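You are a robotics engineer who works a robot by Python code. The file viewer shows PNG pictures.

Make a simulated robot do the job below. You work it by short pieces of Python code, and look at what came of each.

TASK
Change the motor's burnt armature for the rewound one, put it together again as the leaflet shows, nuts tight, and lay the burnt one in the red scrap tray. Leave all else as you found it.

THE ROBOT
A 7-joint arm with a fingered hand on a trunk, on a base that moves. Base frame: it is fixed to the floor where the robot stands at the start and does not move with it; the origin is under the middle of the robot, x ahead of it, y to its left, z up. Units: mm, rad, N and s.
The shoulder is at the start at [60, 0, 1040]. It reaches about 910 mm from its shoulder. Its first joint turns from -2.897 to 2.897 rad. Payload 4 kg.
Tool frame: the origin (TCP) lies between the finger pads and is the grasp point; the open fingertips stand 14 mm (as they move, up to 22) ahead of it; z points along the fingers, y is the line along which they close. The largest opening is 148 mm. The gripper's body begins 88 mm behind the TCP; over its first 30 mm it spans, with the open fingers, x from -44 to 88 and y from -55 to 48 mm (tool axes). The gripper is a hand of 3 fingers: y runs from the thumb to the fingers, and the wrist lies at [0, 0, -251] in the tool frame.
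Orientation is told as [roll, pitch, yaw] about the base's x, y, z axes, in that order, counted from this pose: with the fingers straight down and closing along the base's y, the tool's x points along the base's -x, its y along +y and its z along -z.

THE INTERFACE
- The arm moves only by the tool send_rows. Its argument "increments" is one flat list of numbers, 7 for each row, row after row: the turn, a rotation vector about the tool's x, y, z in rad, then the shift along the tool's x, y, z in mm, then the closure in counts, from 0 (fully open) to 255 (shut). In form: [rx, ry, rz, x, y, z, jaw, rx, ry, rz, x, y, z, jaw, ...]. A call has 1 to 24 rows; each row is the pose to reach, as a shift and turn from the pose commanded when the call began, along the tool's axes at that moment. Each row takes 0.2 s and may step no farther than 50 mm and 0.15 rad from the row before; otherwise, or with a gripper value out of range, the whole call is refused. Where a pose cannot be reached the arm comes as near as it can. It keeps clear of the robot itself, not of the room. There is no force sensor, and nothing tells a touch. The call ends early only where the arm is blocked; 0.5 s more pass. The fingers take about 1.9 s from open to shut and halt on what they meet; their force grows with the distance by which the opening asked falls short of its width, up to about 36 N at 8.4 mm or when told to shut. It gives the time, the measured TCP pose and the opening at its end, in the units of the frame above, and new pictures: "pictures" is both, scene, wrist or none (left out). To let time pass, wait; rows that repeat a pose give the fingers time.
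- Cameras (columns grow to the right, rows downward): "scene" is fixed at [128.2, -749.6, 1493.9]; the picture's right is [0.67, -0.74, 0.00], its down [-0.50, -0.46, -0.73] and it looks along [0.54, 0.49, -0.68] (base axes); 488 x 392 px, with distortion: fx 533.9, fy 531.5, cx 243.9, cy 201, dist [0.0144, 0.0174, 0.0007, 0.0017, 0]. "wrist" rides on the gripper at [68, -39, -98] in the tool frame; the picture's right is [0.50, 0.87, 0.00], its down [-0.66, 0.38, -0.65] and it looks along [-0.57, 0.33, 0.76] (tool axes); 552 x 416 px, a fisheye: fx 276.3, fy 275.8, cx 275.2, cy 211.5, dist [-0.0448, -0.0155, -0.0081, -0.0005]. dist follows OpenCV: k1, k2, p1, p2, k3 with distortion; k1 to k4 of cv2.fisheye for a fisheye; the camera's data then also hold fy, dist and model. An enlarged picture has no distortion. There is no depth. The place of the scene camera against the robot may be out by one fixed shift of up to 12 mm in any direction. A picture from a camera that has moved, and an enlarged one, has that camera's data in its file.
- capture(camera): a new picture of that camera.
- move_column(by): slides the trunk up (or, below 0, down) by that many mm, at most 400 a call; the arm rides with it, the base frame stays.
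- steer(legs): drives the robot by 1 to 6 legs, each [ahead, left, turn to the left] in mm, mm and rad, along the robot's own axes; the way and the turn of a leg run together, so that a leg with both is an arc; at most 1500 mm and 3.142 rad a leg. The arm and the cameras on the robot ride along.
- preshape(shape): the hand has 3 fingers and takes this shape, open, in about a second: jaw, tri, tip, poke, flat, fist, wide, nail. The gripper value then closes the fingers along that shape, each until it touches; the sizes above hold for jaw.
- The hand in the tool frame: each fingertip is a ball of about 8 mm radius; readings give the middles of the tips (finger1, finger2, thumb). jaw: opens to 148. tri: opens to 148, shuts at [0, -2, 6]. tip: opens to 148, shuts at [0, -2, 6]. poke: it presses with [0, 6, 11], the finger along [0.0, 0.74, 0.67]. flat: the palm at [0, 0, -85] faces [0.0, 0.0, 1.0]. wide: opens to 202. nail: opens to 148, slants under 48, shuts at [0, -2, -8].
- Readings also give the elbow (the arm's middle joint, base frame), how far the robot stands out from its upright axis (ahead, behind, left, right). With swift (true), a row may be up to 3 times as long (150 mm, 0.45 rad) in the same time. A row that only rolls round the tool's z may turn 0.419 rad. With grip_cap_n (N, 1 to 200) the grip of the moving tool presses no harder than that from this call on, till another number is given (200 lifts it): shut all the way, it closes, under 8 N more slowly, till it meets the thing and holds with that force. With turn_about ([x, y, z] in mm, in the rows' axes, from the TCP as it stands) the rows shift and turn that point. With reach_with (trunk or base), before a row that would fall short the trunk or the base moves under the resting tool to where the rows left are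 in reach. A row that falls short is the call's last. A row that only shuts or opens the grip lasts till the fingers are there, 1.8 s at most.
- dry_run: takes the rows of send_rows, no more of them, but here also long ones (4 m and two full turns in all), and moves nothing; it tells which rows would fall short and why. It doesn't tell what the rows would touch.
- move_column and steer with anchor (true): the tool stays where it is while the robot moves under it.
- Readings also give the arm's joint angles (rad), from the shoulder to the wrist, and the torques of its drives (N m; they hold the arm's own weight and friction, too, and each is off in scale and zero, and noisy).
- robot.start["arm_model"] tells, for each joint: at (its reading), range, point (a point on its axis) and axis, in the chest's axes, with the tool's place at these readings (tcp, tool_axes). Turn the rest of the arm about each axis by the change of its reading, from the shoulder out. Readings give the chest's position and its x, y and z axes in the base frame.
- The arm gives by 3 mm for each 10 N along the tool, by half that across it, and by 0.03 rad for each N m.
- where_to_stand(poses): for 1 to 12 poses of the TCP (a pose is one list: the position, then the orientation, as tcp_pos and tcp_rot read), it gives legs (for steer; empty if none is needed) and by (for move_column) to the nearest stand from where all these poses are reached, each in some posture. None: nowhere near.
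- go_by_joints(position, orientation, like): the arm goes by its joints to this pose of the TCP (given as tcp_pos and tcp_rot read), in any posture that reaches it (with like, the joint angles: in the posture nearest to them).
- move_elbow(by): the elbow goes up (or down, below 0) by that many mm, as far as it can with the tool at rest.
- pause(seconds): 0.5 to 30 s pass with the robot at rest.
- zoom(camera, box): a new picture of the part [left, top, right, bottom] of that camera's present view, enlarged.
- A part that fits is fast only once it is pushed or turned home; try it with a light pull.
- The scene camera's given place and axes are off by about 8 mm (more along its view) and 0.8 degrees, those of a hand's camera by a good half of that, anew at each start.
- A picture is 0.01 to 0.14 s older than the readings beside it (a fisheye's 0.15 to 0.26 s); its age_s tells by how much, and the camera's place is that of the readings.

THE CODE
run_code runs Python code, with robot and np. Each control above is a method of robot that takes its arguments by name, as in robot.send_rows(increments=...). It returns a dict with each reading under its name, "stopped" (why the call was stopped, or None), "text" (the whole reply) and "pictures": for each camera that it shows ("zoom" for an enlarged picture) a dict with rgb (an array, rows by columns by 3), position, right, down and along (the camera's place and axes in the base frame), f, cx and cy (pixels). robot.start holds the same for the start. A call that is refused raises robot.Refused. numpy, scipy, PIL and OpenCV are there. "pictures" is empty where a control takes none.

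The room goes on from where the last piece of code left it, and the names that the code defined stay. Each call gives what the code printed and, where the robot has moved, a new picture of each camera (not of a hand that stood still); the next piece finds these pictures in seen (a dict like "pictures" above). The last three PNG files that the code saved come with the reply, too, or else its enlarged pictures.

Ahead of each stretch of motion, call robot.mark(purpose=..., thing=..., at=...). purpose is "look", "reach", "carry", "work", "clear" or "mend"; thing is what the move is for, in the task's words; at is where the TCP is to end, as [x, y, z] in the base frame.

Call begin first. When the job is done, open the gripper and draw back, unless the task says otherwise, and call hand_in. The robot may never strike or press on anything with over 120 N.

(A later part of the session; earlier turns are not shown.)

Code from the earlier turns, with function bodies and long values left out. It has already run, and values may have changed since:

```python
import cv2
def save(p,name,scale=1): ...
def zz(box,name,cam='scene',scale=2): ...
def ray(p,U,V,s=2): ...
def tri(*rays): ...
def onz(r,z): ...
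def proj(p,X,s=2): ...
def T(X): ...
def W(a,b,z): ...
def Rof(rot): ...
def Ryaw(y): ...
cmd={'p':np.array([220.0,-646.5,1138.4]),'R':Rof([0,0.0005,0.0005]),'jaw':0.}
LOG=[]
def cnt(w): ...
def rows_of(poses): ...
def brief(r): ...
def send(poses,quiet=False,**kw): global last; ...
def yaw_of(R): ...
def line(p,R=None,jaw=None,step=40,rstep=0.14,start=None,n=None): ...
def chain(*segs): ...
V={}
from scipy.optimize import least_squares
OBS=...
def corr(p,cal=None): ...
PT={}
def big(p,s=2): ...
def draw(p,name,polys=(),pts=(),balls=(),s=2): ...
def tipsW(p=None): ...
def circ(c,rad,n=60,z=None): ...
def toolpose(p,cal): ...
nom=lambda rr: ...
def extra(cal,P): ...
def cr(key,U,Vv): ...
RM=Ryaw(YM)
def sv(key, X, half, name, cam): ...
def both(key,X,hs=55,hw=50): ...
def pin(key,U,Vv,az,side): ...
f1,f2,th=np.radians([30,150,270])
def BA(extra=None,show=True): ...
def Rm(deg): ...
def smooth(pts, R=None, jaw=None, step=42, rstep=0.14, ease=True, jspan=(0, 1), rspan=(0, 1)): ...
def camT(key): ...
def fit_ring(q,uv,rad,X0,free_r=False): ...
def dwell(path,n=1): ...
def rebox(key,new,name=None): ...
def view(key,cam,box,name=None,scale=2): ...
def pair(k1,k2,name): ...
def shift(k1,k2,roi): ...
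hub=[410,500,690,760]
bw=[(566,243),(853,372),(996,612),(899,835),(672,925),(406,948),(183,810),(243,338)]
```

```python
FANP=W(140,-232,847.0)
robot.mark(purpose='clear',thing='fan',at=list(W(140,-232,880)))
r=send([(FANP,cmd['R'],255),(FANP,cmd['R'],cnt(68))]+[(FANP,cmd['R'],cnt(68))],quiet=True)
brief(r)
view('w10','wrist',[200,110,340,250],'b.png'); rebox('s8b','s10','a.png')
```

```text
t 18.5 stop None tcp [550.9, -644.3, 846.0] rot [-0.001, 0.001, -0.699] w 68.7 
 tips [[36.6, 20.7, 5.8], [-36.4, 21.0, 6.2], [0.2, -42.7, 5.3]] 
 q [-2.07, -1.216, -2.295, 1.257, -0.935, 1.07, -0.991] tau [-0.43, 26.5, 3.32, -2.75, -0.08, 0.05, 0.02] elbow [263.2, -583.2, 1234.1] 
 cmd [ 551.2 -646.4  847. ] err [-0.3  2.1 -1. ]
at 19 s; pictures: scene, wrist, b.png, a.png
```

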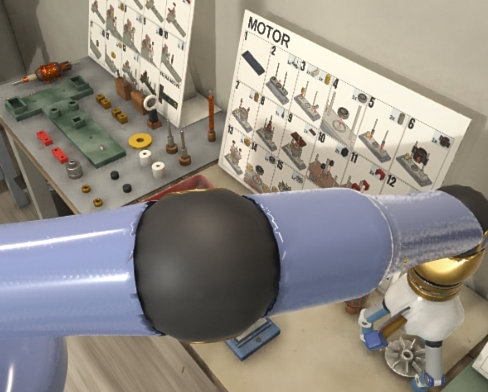

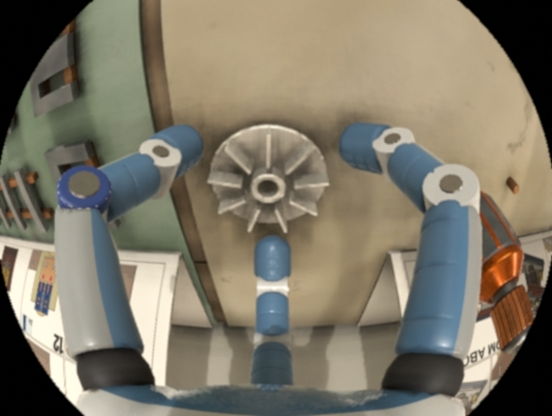

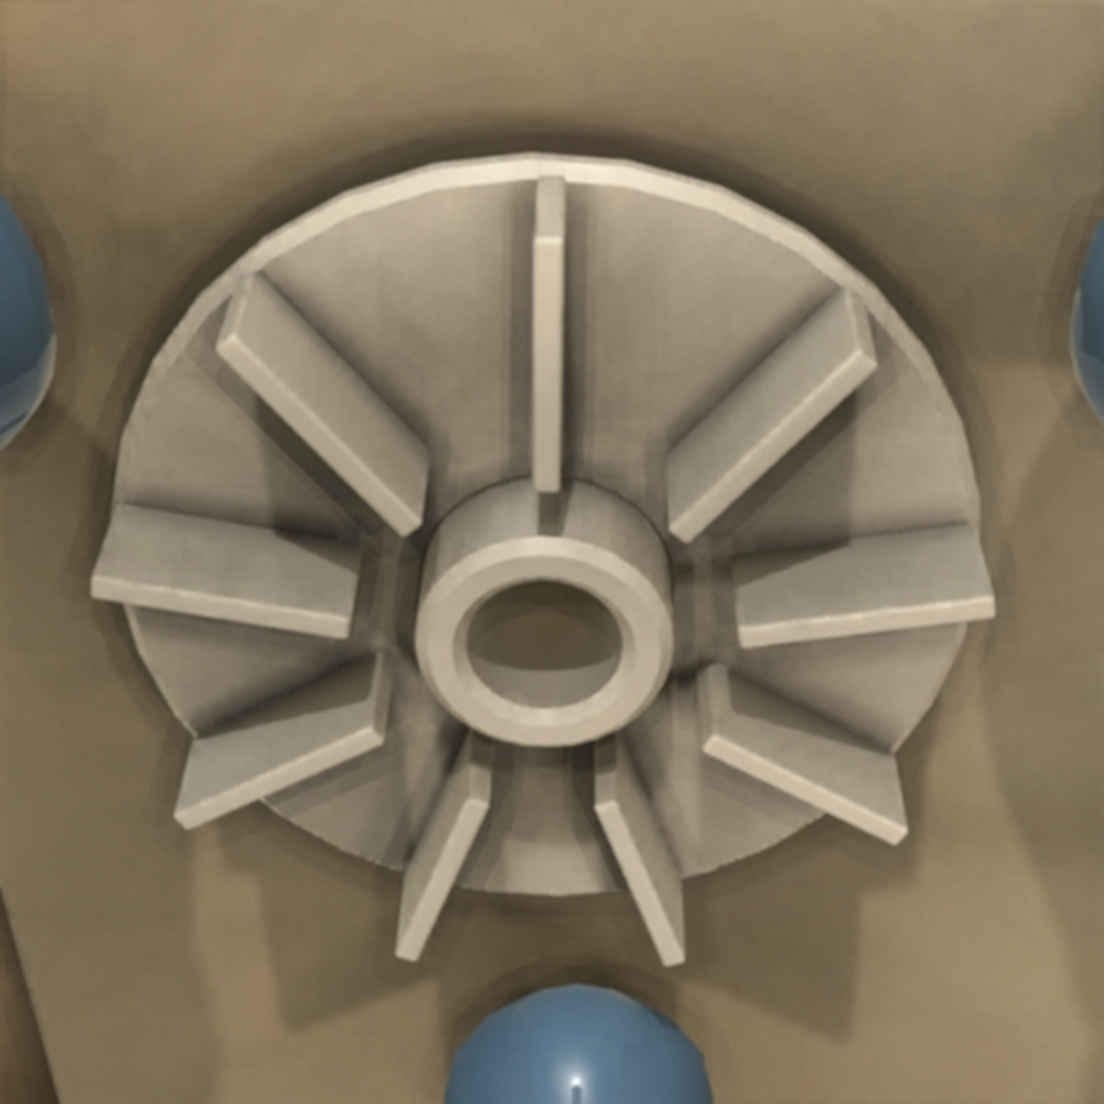

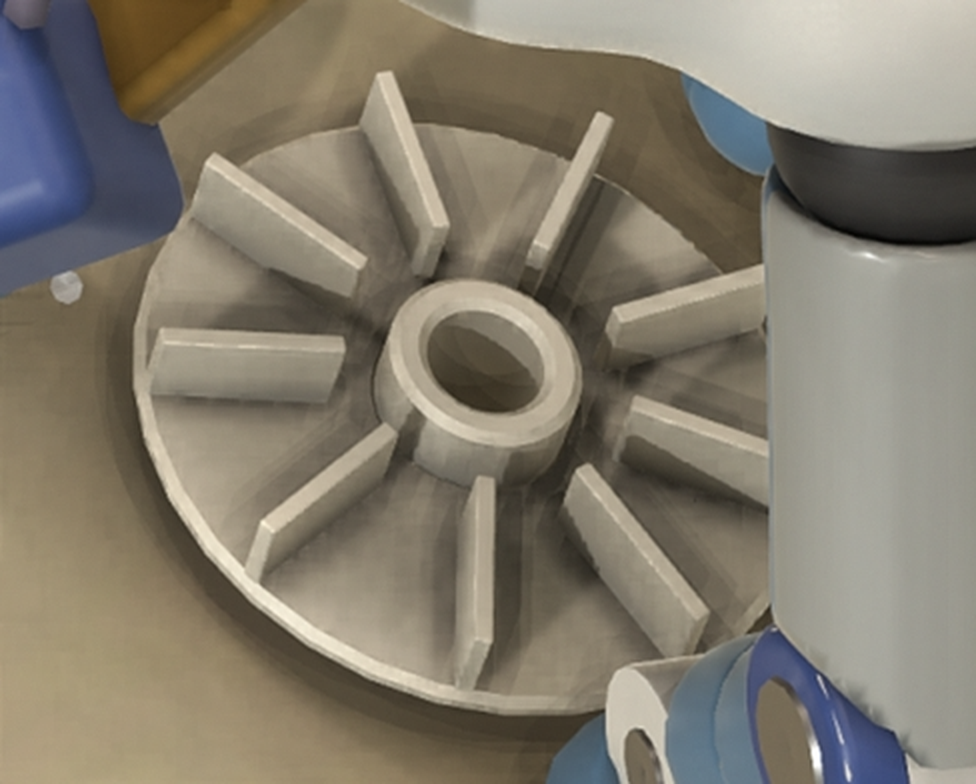

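```python
OBS['w10']={f'fb{i}':u for i,u in enumerate([(549,240),(872,357),(994,607),(901,836),(674,963),(407,958),(182,821),(92,587),(226,345)])}
print(fit_ring(camT('w10'),list(OBS['w10'].values()),27.45,[0,0,0]))
Xs={n:onz(cr('w10',*u),844.5) for n,u in OBS['w10'].items()}
OBS['s10']={}
for u in [(161,333),(213,158),(384,74),(604,116),(267,523),(484,643),(703,613)]:
    X=onz(cr('s10',*u),844.5); n=min(Xs,key=lambda n:np.linalg.norm(Xs[n]-X)); print(n,X-Xs[n]); OBS['s10'][n]=u
robot.mark(purpose='reach',thing='upper bearing',at=[452.6,-394.3,977])
path=smooth([W(140,-232,900),W(110,-215,1020),W(0,0,1020),W(0,0,1000)],RM,cnt(40),rspan=(0.25,0.9),jspan=(0.25,0.8))
r=send(dwell(path))
both('11',W(0,0,972),50,55)
```

```text
(array([-1.2, -0.2,  1. ]), array([ 0. ,  0.1, -0.1, -0.1,  0.1,  0.1, -0.1,  0.1, -0.1]))
fb1 [0.7 1.7 0. ]
fb2 [0.5 1.5 0. ]
fb3 [0.2 1.7 0. ]
fb4 [-0.  2.  0.]
fb0 [0.8 2.  0. ]
fb8 [0.2 1.7 0. ]
fb7 [0.6 2.2 0. ]
t 21.6 stop None tcp [453.6, -392.4, 999.0] rot [0.004, 0.003, -1.739] w 38.0 
 tips [[22.4, 12.9, 5.6], [-23.9, 12.5, 6.8], [0.2, -27.5, 5.5]] 
 q [-2.108, -0.419, -2.187, 2.094, -0.456, 0.846, 0.361] tau [0.09, 13.29, 1.66, -3.63, -0.05, 0.06, 0.02] elbow [190.1, -427.2, 1441.4] 
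 cmd [ 452.7 -394.  1000. ] err [ 0.9  1.6 -1. ]
at 22 s; pictures: scene, wrist, a.png, b.png
```

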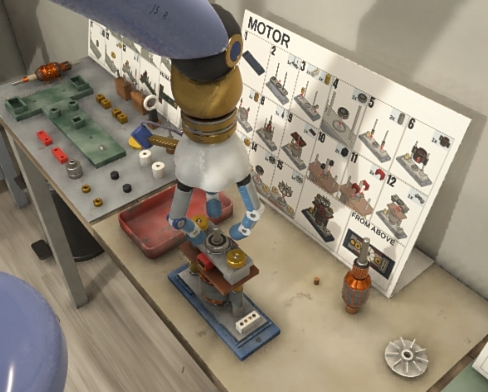

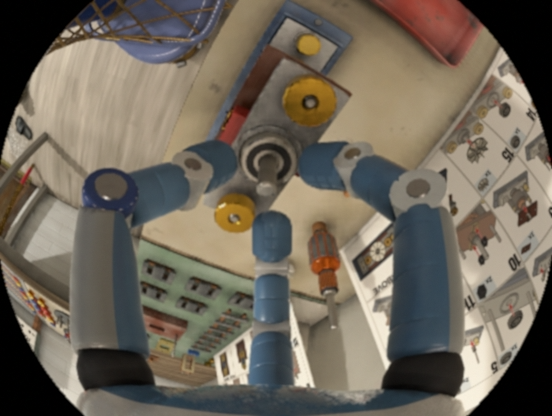

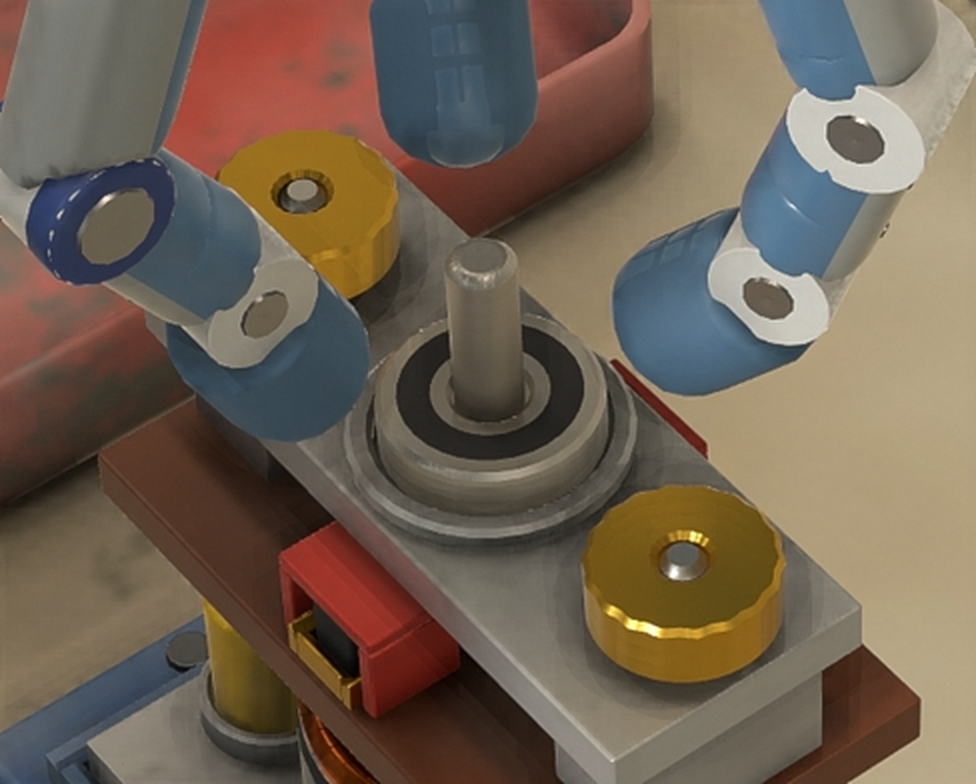

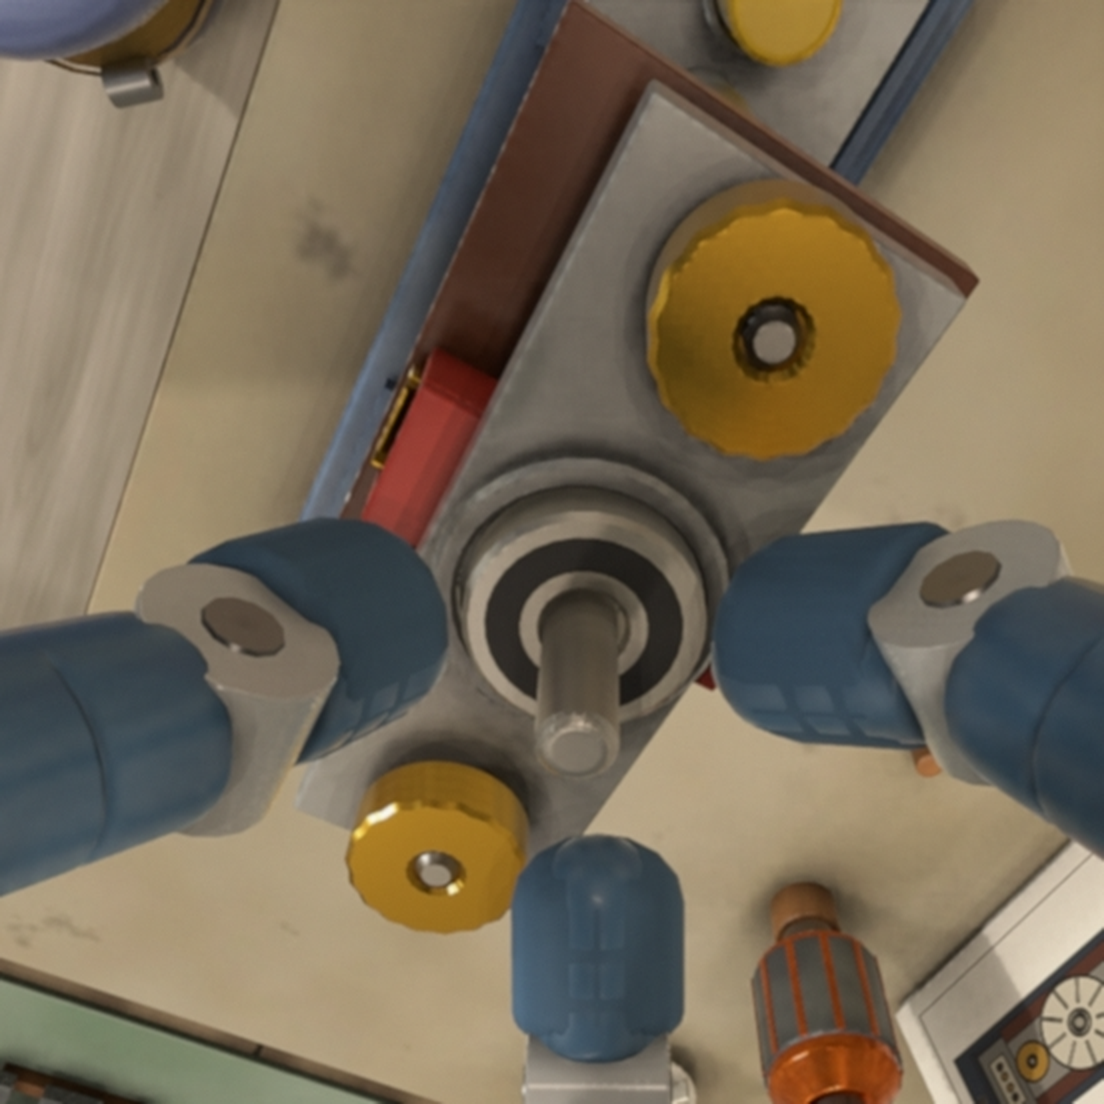

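```python
OBS['w11']=dict(studB=(773,343),studA=(435,875),shaft2=(578,749),brFB=(652,90),brBB=(964,297),plBB=(977,280),brFA=(297,805),pnA=(1032,1060),bear=(583,623))
OBS['s11']=dict(studB=(302,190),studA=(682,557),shaft2=(481,256),brFA=(613,758),brBA=(860,607),plBA=(919,698),plFB=(99,456),rivB=(185,651),bear=(490,393))
for k in ['w3a','w4','pw']: OBS[k].pop('shaft',None)
BA(extra)
for n in ['shaft','shaft2','bear','studA','studB','peg','arm','brFB','plFB','fb0','fb4']: print(n,PT[n])
E=np.array([np.array(l[3]['tcp_pos'])-l[0] for l in LOG]); print(E)
```

```text
scene [ 5.7  8.4 -9.3 -6.8  5.5 -4.4] sd [1.7 1.5 1.8 1.2 1.3 1.6] 
wrist [ 3.2  1.7  8.8 -3.9  6.  -1. ] sd [1.4 1.7 2.  0.5 0.4 1.3]
0.0 [ 1.3  0.  -1.  -0.1 -0.5  0.1]
4.4 [-1.6  0.   0.9 -0.4  0.2  0. ]
6.8 [ 0.6  0.3 -2.  -0.6  0.1  1.1]
8.3 [ 2.   0.8  4.3  0.8 -0.4 -0.1]
10.9 [-0.5 -1.8 -0.2  0.4 -0.3  0.5]
12.1 [-0.2  1.9 -0.7  0.8 -0.3 -2.3]
18.5 [ 0.1 -0.3 -0.3  0.1  0.4  0.1]
21.6 [-1.  -0.8  0.2 -1.1  0.8 -0.4]
pm {'studB': 2.6, 'brFA': 2.9} mean 1.3
pb {'gFA': 2.3} mean 0.9
s1 {'arm': 3.5} mean 1.3
w1a {'brBA': 2.1, 'gFA': 2.7} mean 1.0
w1b {'arm': 2.1} mean 0.8
w2a {'brFB': 4.6} mean 1.3
w2b {} mean 0.7
w3a {'rivB': 3.0, 'gFB': 2.3, 'brFB': 3.4} mean 1.4
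pw {'gFA': 4.2} mean 1.2
w4 {} mean 1.0
w5 {'studB': 2.4, 'brFB': 2.7} mean 1.4
w10 {} mean 0.4
s10 {'fb8': 2.1} mean 0.6
w11 {'studA': 3.1} mean 1.1
s11 {} mean 0.9
shaft [ 452.8 -394.1  995.9]
shaft2 [ 453.4 -394.   996.2]
bear [ 453.5 -393.7  970.6]
studA [ 445.7 -434.5  976.3]
studB [ 459.7 -354.   976.6]
peg [ 579.9 -476.8  839.2]
arm [ 575.6 -544.7  980.3]
brFB [ 442.  -339.9  962. ]
plFB [ 432.4 -338.5  936.3]
fb0 [ 524.4 -640.6  846.6]
fb4 [ 577.8 -642.4  846.6]
[[ 1.3  1.5 -2.7]
 [ 0.6 -0.3  0.1]
 [ 0.   0.2  0.6]
 [ 0.9  1.5  0.2]
 [ 0.1  1.4 -0.7]
 [-1.2 -0.1 -1.1]
 [ 0.2  1.3  0.2]
 [ 0.3  1.2  1.9]
 [ 0.5  1.3  3.3]
 [-0.3  2.1 -1. ]
 [ 0.9  1.6 -1. ]]
at 22 s; pictures: none, as the robot has not moved
```

```python
off=np.array([0.3,1.1,-0.5]); cmd['p']=cmd['p']+off; FANP=FANP+off; NLOG0=len(LOG)
M=np.array([452.7,-394.2,0])
BC=np.array([453.3,-393.8,0]); Z=np.array([0,0,1.])
r=send(dwell(chain(dict(p=BC+984*Z,n=1),dict(p=BC+977.0*Z,n=2))))
both('12',W(0,0,972),42,48)
```

```text
t 22.8 stop None tcp [453.6, -394.0, 975.7] rot [0.002, 0.001, -1.74] w 39.3 
 tips [[24.6, 14.7, 6.2], [-23.4, 13.8, 5.3], [0.0, -28.5, 6.2]] 
 q [-2.122, -0.482, -2.197, 2.117, -0.546, 0.803, 0.433] tau [0.12, 14.62, 1.81, -2.95, -0.05, 0.0, 0.02] elbow [201.0, -443.1, 1428.0] 
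 cmd [ 453.3 -393.8  977. ] err [ 0.3 -0.2 -1.3]
at 23 s; pictures: scene, wrist, a.png, b.png
```

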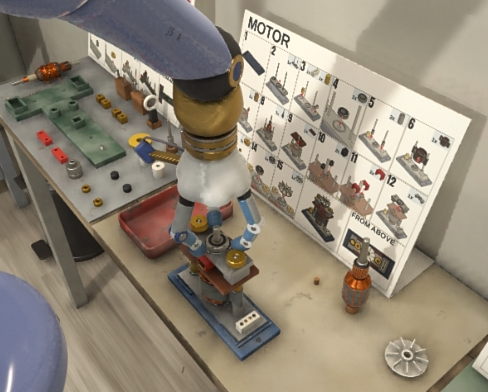

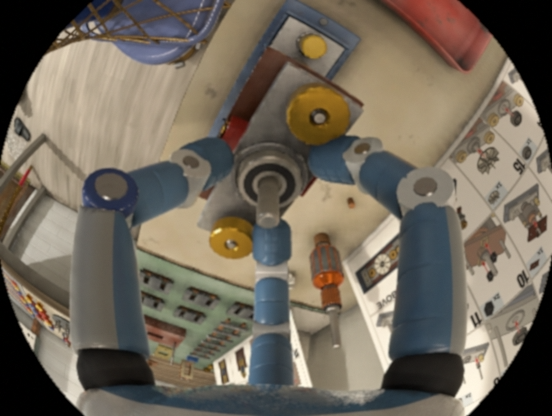

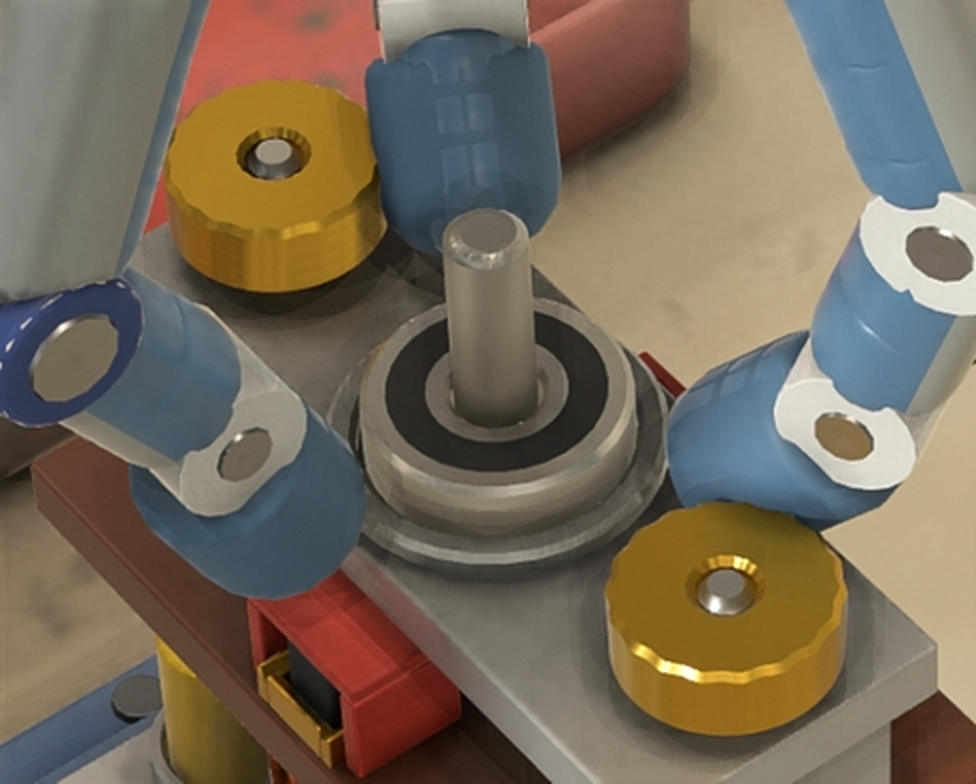

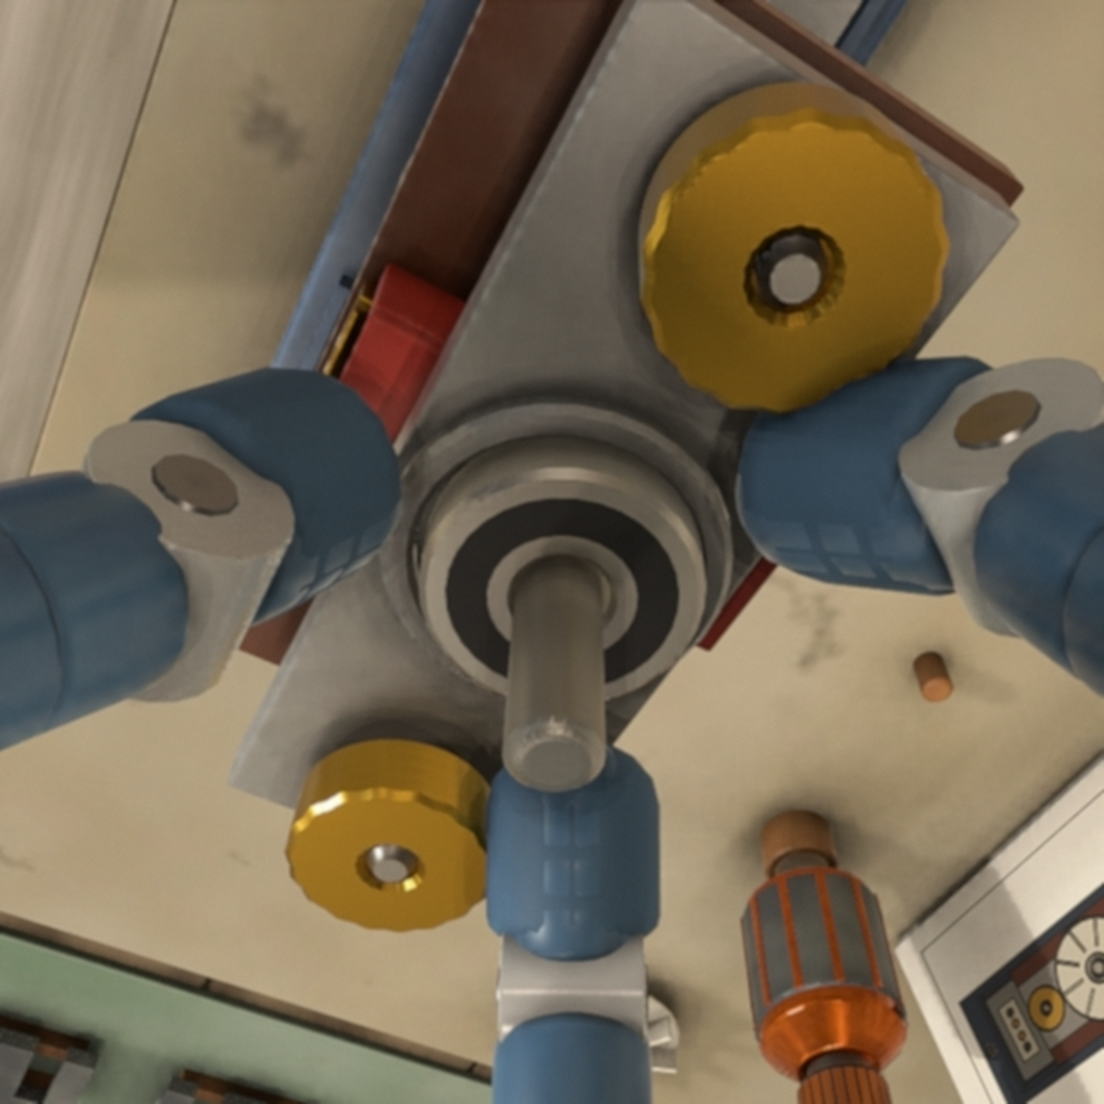

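```python
r=send(dwell(line(BC+975.5*Z,n=1)))
rebox('s12','s13'); rebox('w12','w13')
print(shift('s12','s13',[770,380,920,500]),shift('s12','s13',[180,400,310,520]),shift('w12','w13',[900,360,1090,500]),shift('w12','w13',[100,420,300,560]),shift('w12','w13',[490,880,660,1040]))
```

```text
t 23.3 stop None tcp [452.4, -393.7, 974.8] rot [0.003, 0.001, -1.74] w 39.3 
 tips [[24.6, 14.7, 6.2], [-23.4, 13.8, 5.3], [0.0, -28.5, 6.2]] 
 q [-2.124, -0.485, -2.201, 2.119, -0.55, 0.798, 0.438] tau [-0.53, 13.99, 1.6, -2.67, -0.03, 0.04, 0.09] elbow [201.3, -443.3, 1430.0] 
 cmd [ 453.3 -393.8  975.5] err [-0.9  0.1 -0.7]
(2.11, 10.48, 0.991) (3.02, 10.13, 0.977) (0.03, 0.03, 0.999) (0.01, 0.03, 0.999) (-0.22, 0.31, 0.996)
at 23 s; pictures: scene, wrist, 107_zoom.png, 108_zoom.png
```

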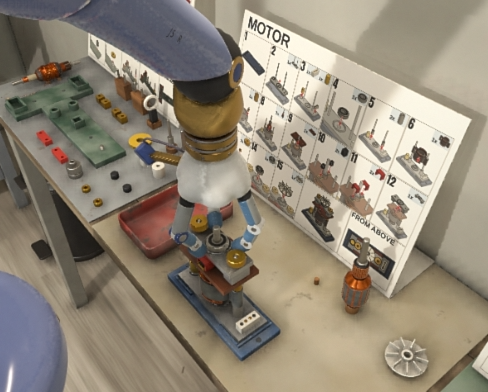

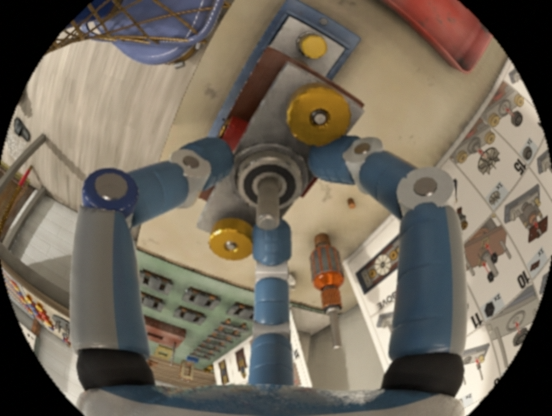

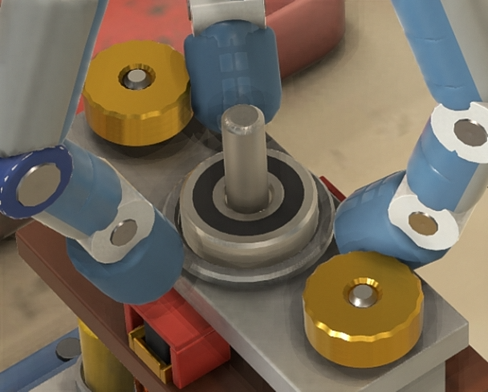

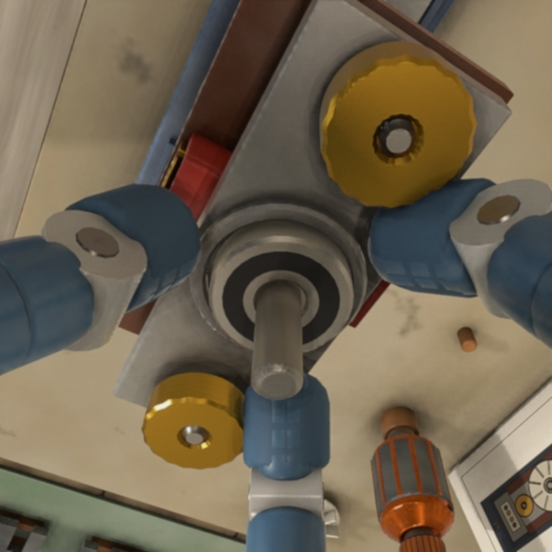

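```python
r=send([(BC+976.7*Z,RM,cmd['jaw']),(BC+976.7*Z,RM,255)],grip_cap_n=10)
rebox('s12','s14','a.png'); rebox('w12','w14','b.png')
```

```text
t 24.5 stop None tcp [453.1, -393.3, 977.3] rot [0.003, 0.001, -1.74] w 24.0 
 tips [[16.8, 9.7, 6.2], [-17.9, 9.5, 6.4], [-0.3, -21.0, 6.4]] 
 q [-2.122, -0.482, -2.199, 2.119, -0.548, 0.801, 0.435] tau [-0.17, 13.85, 1.97, -3.15, 0.06, -0.07, 0.01] elbow [198.9, -441.7, 1429.3] 
 cmd [ 453.3 -393.8  976.7] err [-0.2  0.5  0.6]
at 24 s; pictures: scene, wrist, a.png, b.png
```

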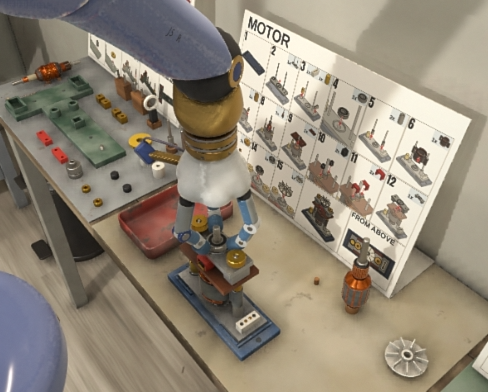

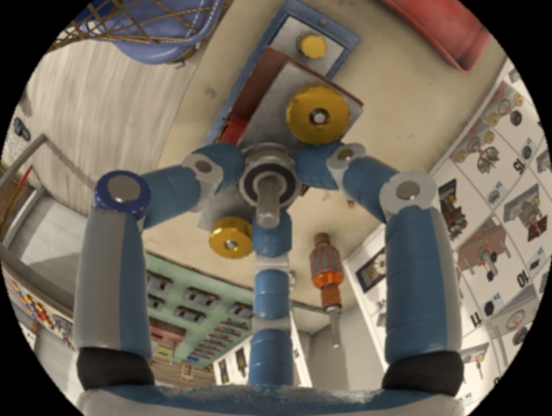

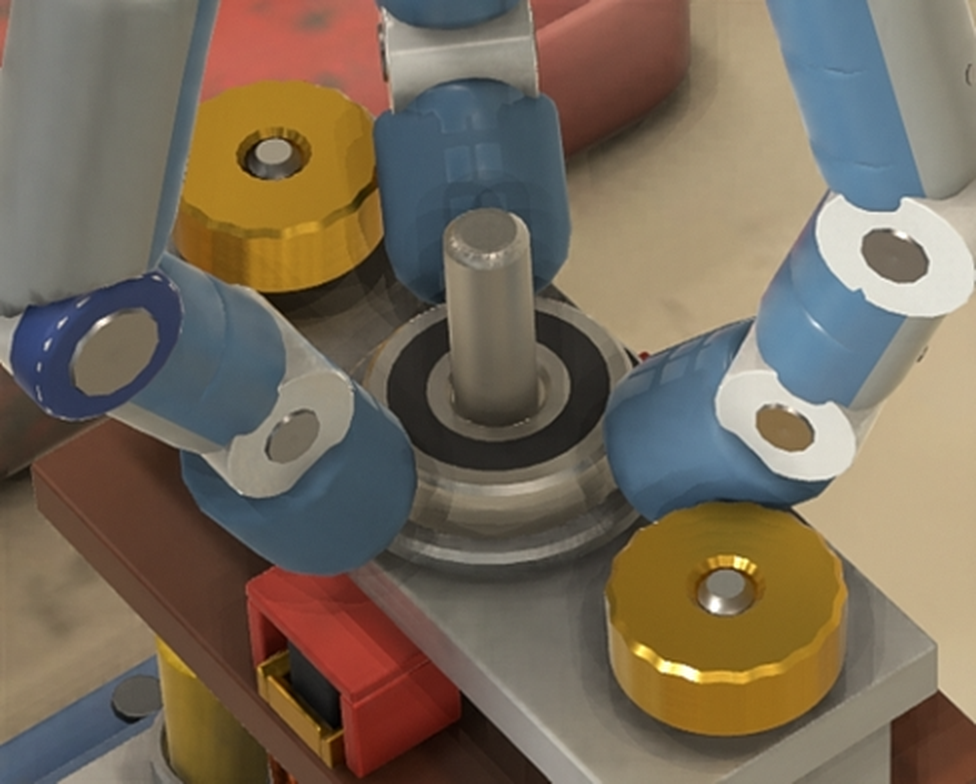

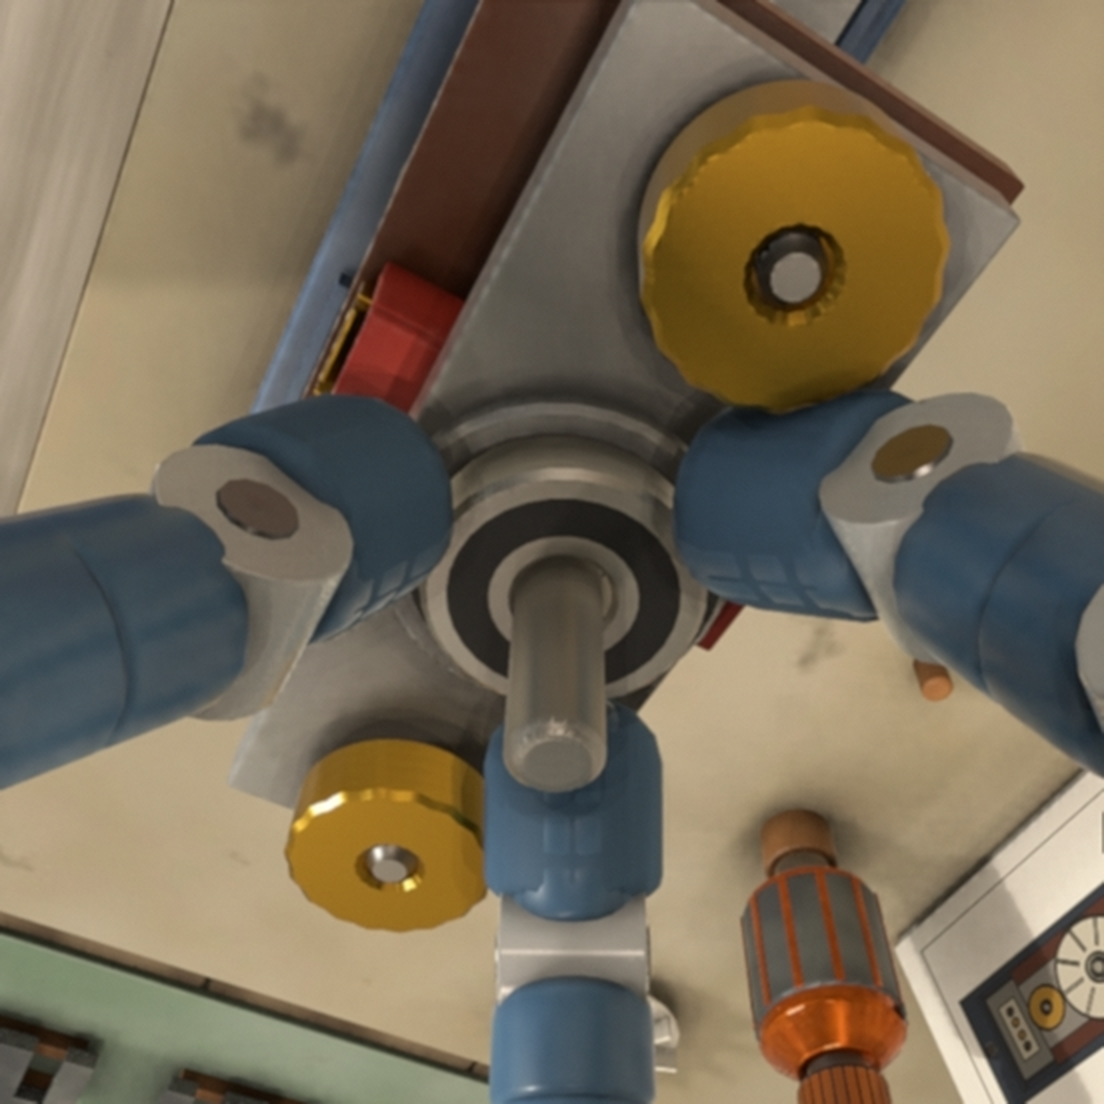

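```python
robot.mark(purpose='carry',thing='upper bearing',at=list(BC+1015*Z))
r=send(dwell(line(BC+988.7*Z,n=3)))
rebox('s12','s15','a.png'); rebox('w12','w15','b.png')
```

```text
t 25.8 stop None tcp [453.1, -394.0, 989.0] rot [0.003, 0.001, -1.74] w 17.1 
 tips [[9.0, 6.4, 2.8], [-9.1, 5.0, 3.9], [0.1, -13.6, 4.4]] 
 q [-2.096, -0.461, -2.166, 2.103, -0.517, 0.833, 0.412] tau [-0.23, 13.48, 1.85, -3.5, -0.02, -0.04, 0.03] elbow [195.3, -437.6, 1431.5] 
 cmd [ 453.3 -393.8  988.7] err [-0.2 -0.2  0.3]
at 26 s; pictures: scene, wrist, a.png, b.png
```

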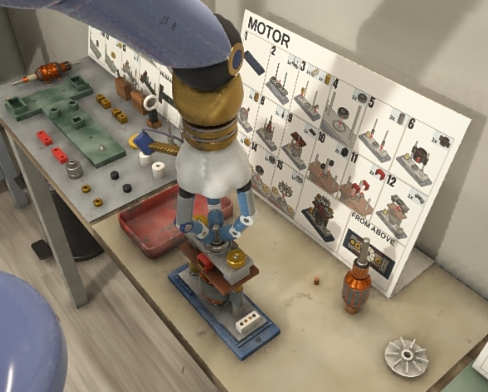

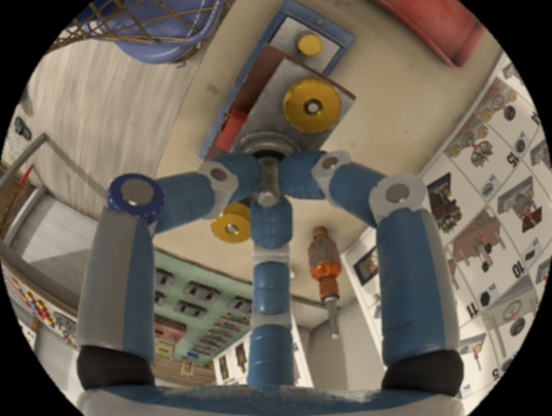

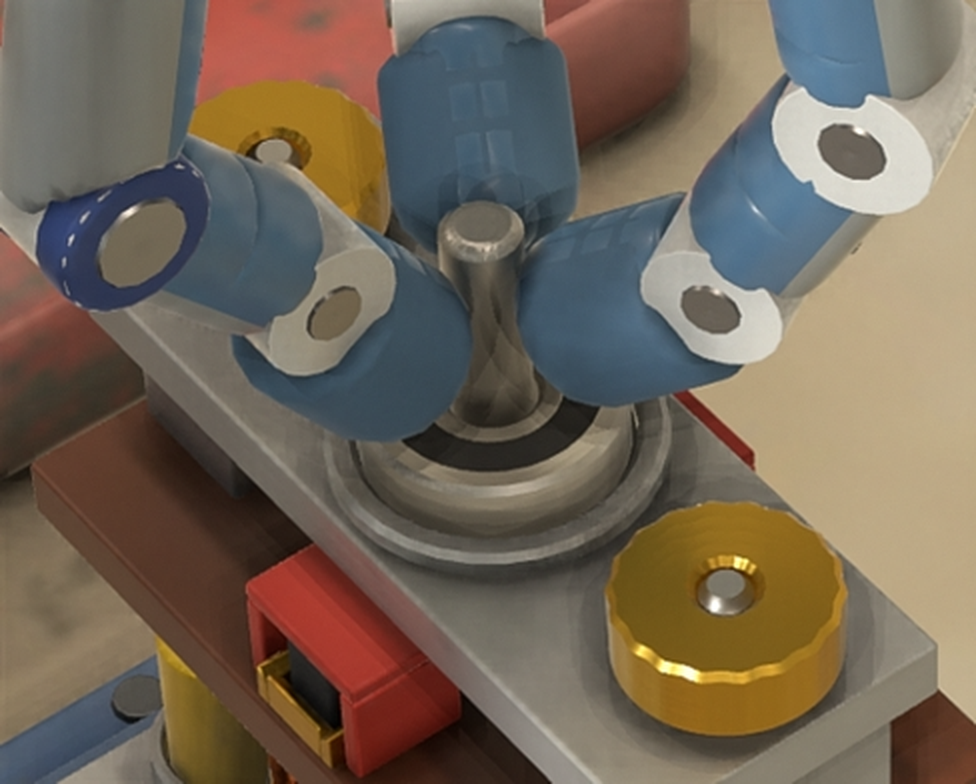

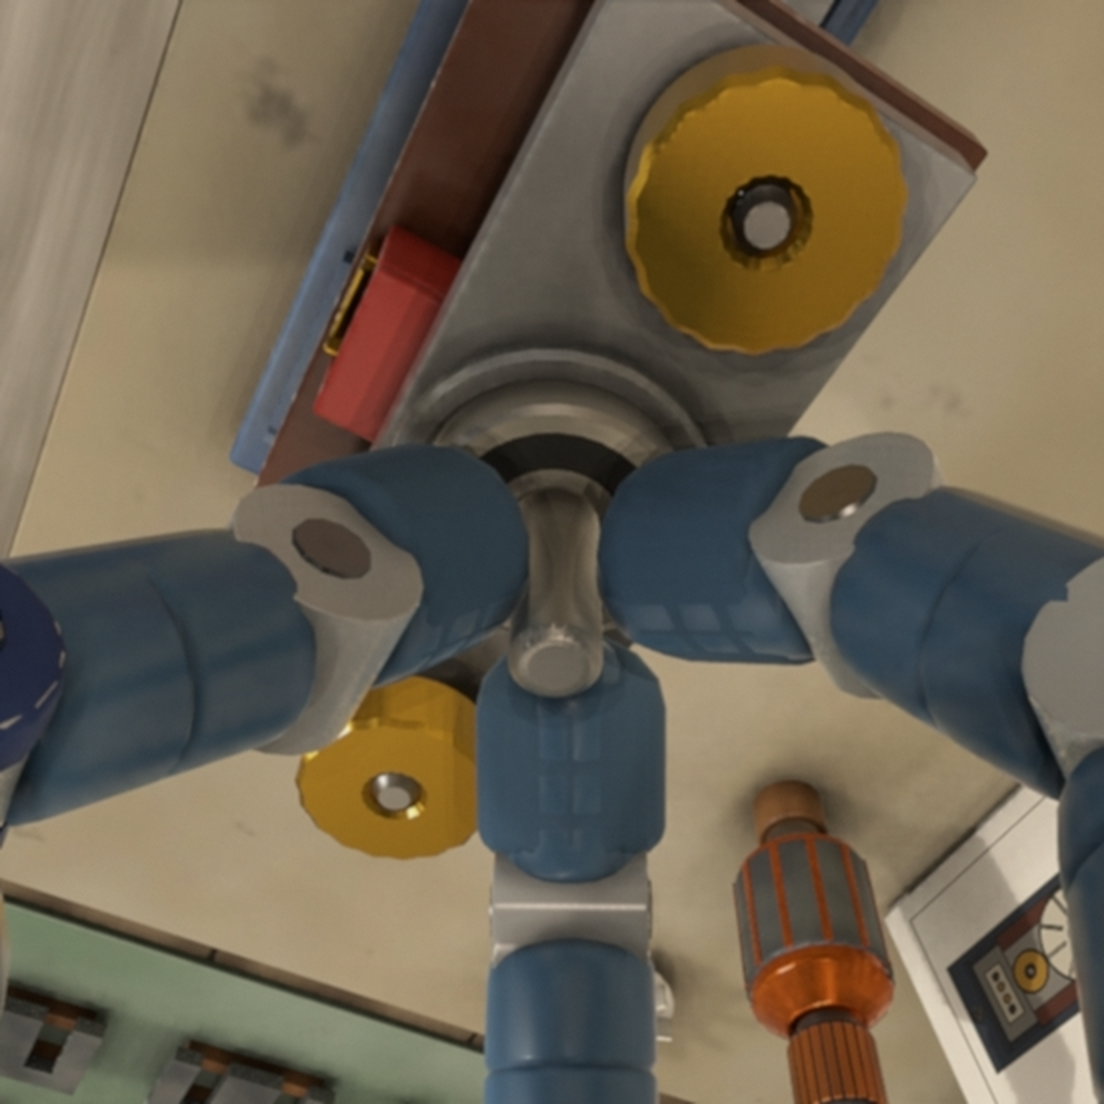

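```python
view('wst','wrist',[390,70,510,210])
def pinT(key,U,Vv,az,side):
    o,d=ray(camT(key),U,Vv)
    er=np.array([np.cos(az),np.sin(az),0]); el=np.array([-er[1],er[0],0]); sg=np.sign(o@el)
    X=o+d*(sg*side-o@el)/(d@el); return np.array([X@er,X[2]])
D=[('wst',309,636,82,6),('w2a',766,810,58.6,6),('w3f',947,394,49.8,6),('w4',1033,394,31.3,6),('w5',938,559,27.0,5.7),('w11',959,577,26.5,6),('w12',997,418,28,6),('w14',912,452,19.8,6),('w15',838,492,10.8,3.2)]
for side in [9.5,10.5]:
    P=np.array([pinT(k,u,v,f1,side) for k,u,v,_,_ in D]); B=np.array([d[3:] for d in D],float)
    s=least_squares(lambda x:np.linalg.norm(B+x[:2]-P,axis=1)-x[2],[0,0,25]); print(side,P.tolist().__len__(),s.x,np.round(s.fun,2))
    s=least_squares(lambda x:np.linalg.norm(B+[0,x[0]]-P,axis=1)-x[1],[0,25]); print('  dr=0',s.x,np.round(s.fun,2))
print(P)
for k,L in [('s12',(844,435)),('s14',(784,427)),('s15',(711,309)),('s11',(768,298)),('s5',(735,311)),('s3f',(858,536))]: print(k,np.round(pin(k,*L,f2,9.5),1),V[k]['tips'][1])
for k in ['s14','s15']: draw(V[k],{'s14':'a.png','s15':'b.png'}[k],balls=[(c,8) for c in tipsW(V[k])],pts=tipsW(V[k]))
```

```text
9.5 9 [-9.2 23.1 51. ] [ 0.  -0.5  0.9  0.3 -0.8 -0.7  0.2  0.4  0.1]
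  dr=0 [-0.  26.8] [ 1.6 -1.   0.3  0.  -0.9 -1.2 -0.   0.4  0.8]
10.5 9 [-10.1  25.9  55.3] [ 0.1 -0.5  0.8  0.3 -0.8 -0.6  0.2  0.4  0.1]
  dr=0 [-0.7 27.5] [ 1.8 -1.   0.2 -0.  -0.9 -1.1 -0.   0.4  0.8]
[[ 75.7 -23.3]
 [ 64.  -20.7]
 [ 60.  -20.4]
 [ 46.5 -17.6]
 [ 43.4 -16. ]
 [ 39.6 -17.6]
 [ 43.6 -17.4]
 [ 37.2 -16.5]
 [ 31.2 -17.1]]
s12 [ 44.1 -15.3] [-23.4  13.8   5.3]
s14 [ 38.4 -12.6] [-17.9   9.5   6.4]
s15 [ 30. -16.] [-9.1  5.   3.9]
s11 [ 43.7 -13.9] [-23.9  12.5   6.8]
s5 [ 45.  -13.5] [-23.9  12.9   5. ]
s3f [ 62.2 -16.7] [-43.2  25.5   5.4]
at 26 s; pictures: a.png, b.png
```

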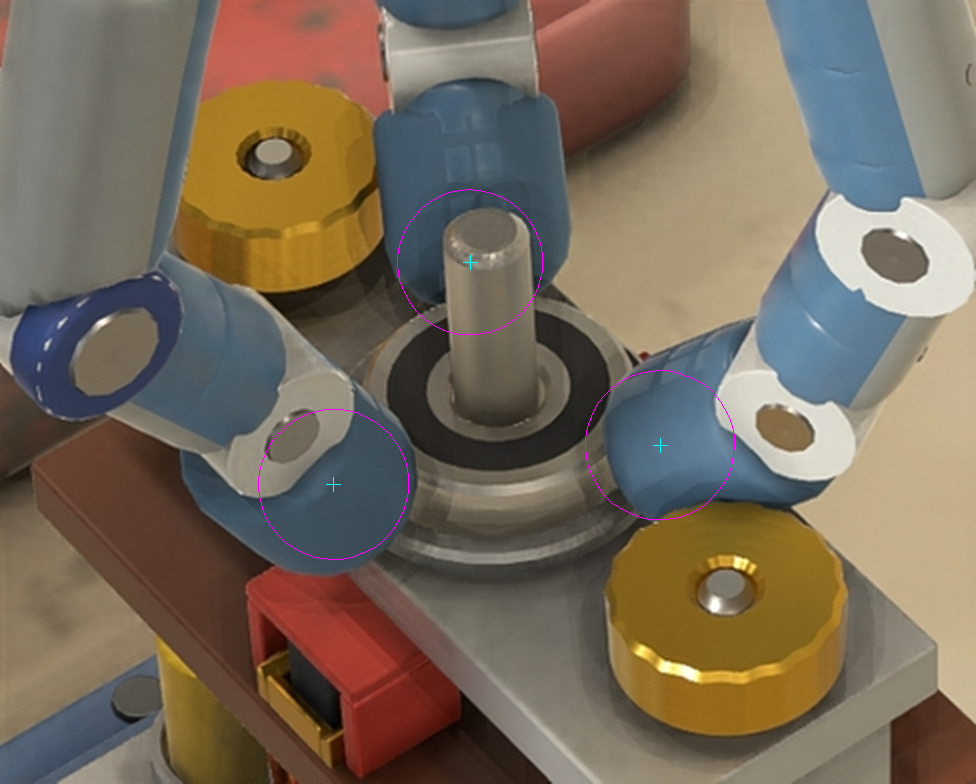

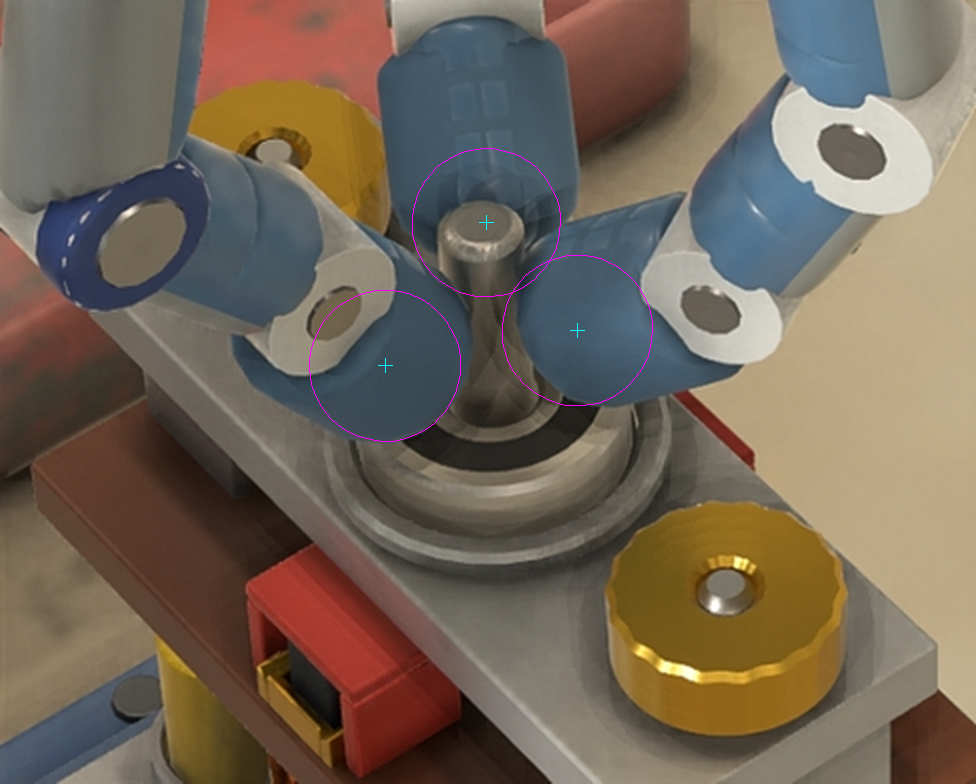

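```python
robot.mark(purpose='look',thing='upper bearing',at=list(BC+982*Z))
r=send([(BC+988*Z,RM,cnt(13))]*2+dwell([(BC+987*Z,RM,cnt(13))]))
t0=r['joint torques'][1]
for z in [983.0,979.5]:
    r=send(dwell(line(BC+z*Z,n=1)))
    if t0-r['joint torques'][1]>1.2: break
rebox('s12','s16','a.png'); rebox('w12','w16','b.png')
```

```text
t 27.1 stop None tcp [453.8, -394.3, 988.1] rot [0.003, 0.001, -1.74] w 13.8 
 tips [[9.2, 5.6, 3.0], [-7.6, 4.7, 5.1], [0.4, -12.2, 4.6]] 
 q [-2.096, -0.463, -2.168, 2.105, -0.52, 0.833, 0.414] tau [-0.78, 12.3, 1.68, -2.88, 0.0, -0.12, 0.05] elbow [198.3, -441.2, 1433.3] 
 cmd [ 453.3 -393.8  987. ] err [ 0.5 -0.5  1.1]
t 27.8 stop None tcp [453.6, -393.6, 984.0] rot [0.003, 0.001, -1.74] w 13.8 
 tips [[10.1, 6.5, 4.6], [-7.6, 4.7, 5.1], [-0.1, -12.0, 4.4]] 
 q [-2.105, -0.471, -2.178, 2.11, -0.534, 0.82, 0.422] tau [-1.02, 12.82, 1.99, -3.08, -0.04, -0.27, 0.1] elbow [200.2, -443.7, 1430.2] 
 cmd [ 453.3 -393.8  983. ] err [0.3 0.2 1. ]
t 28.6 stop None tcp [451.8, -394.1, 982.8] rot [0.0, 0.001, -1.74] w 13.4 
 tips [[11.3, 7.1, 4.1], [-9.2, 4.5, 4.5], [0.0, -12.0, 4.1]] 
 q [-2.11, -0.478, -2.182, 2.108, -0.539, 0.82, 0.428] tau [-1.16, 10.26, 1.74, -2.64, 0.13, -0.7, 0.01] elbow [199.5, -446.0, 1432.2] 
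 cmd [ 453.3 -393.8  979.5] err [-1.5 -0.3  3.3]
at 29 s; pictures: scene, wrist, a.png, b.png
```

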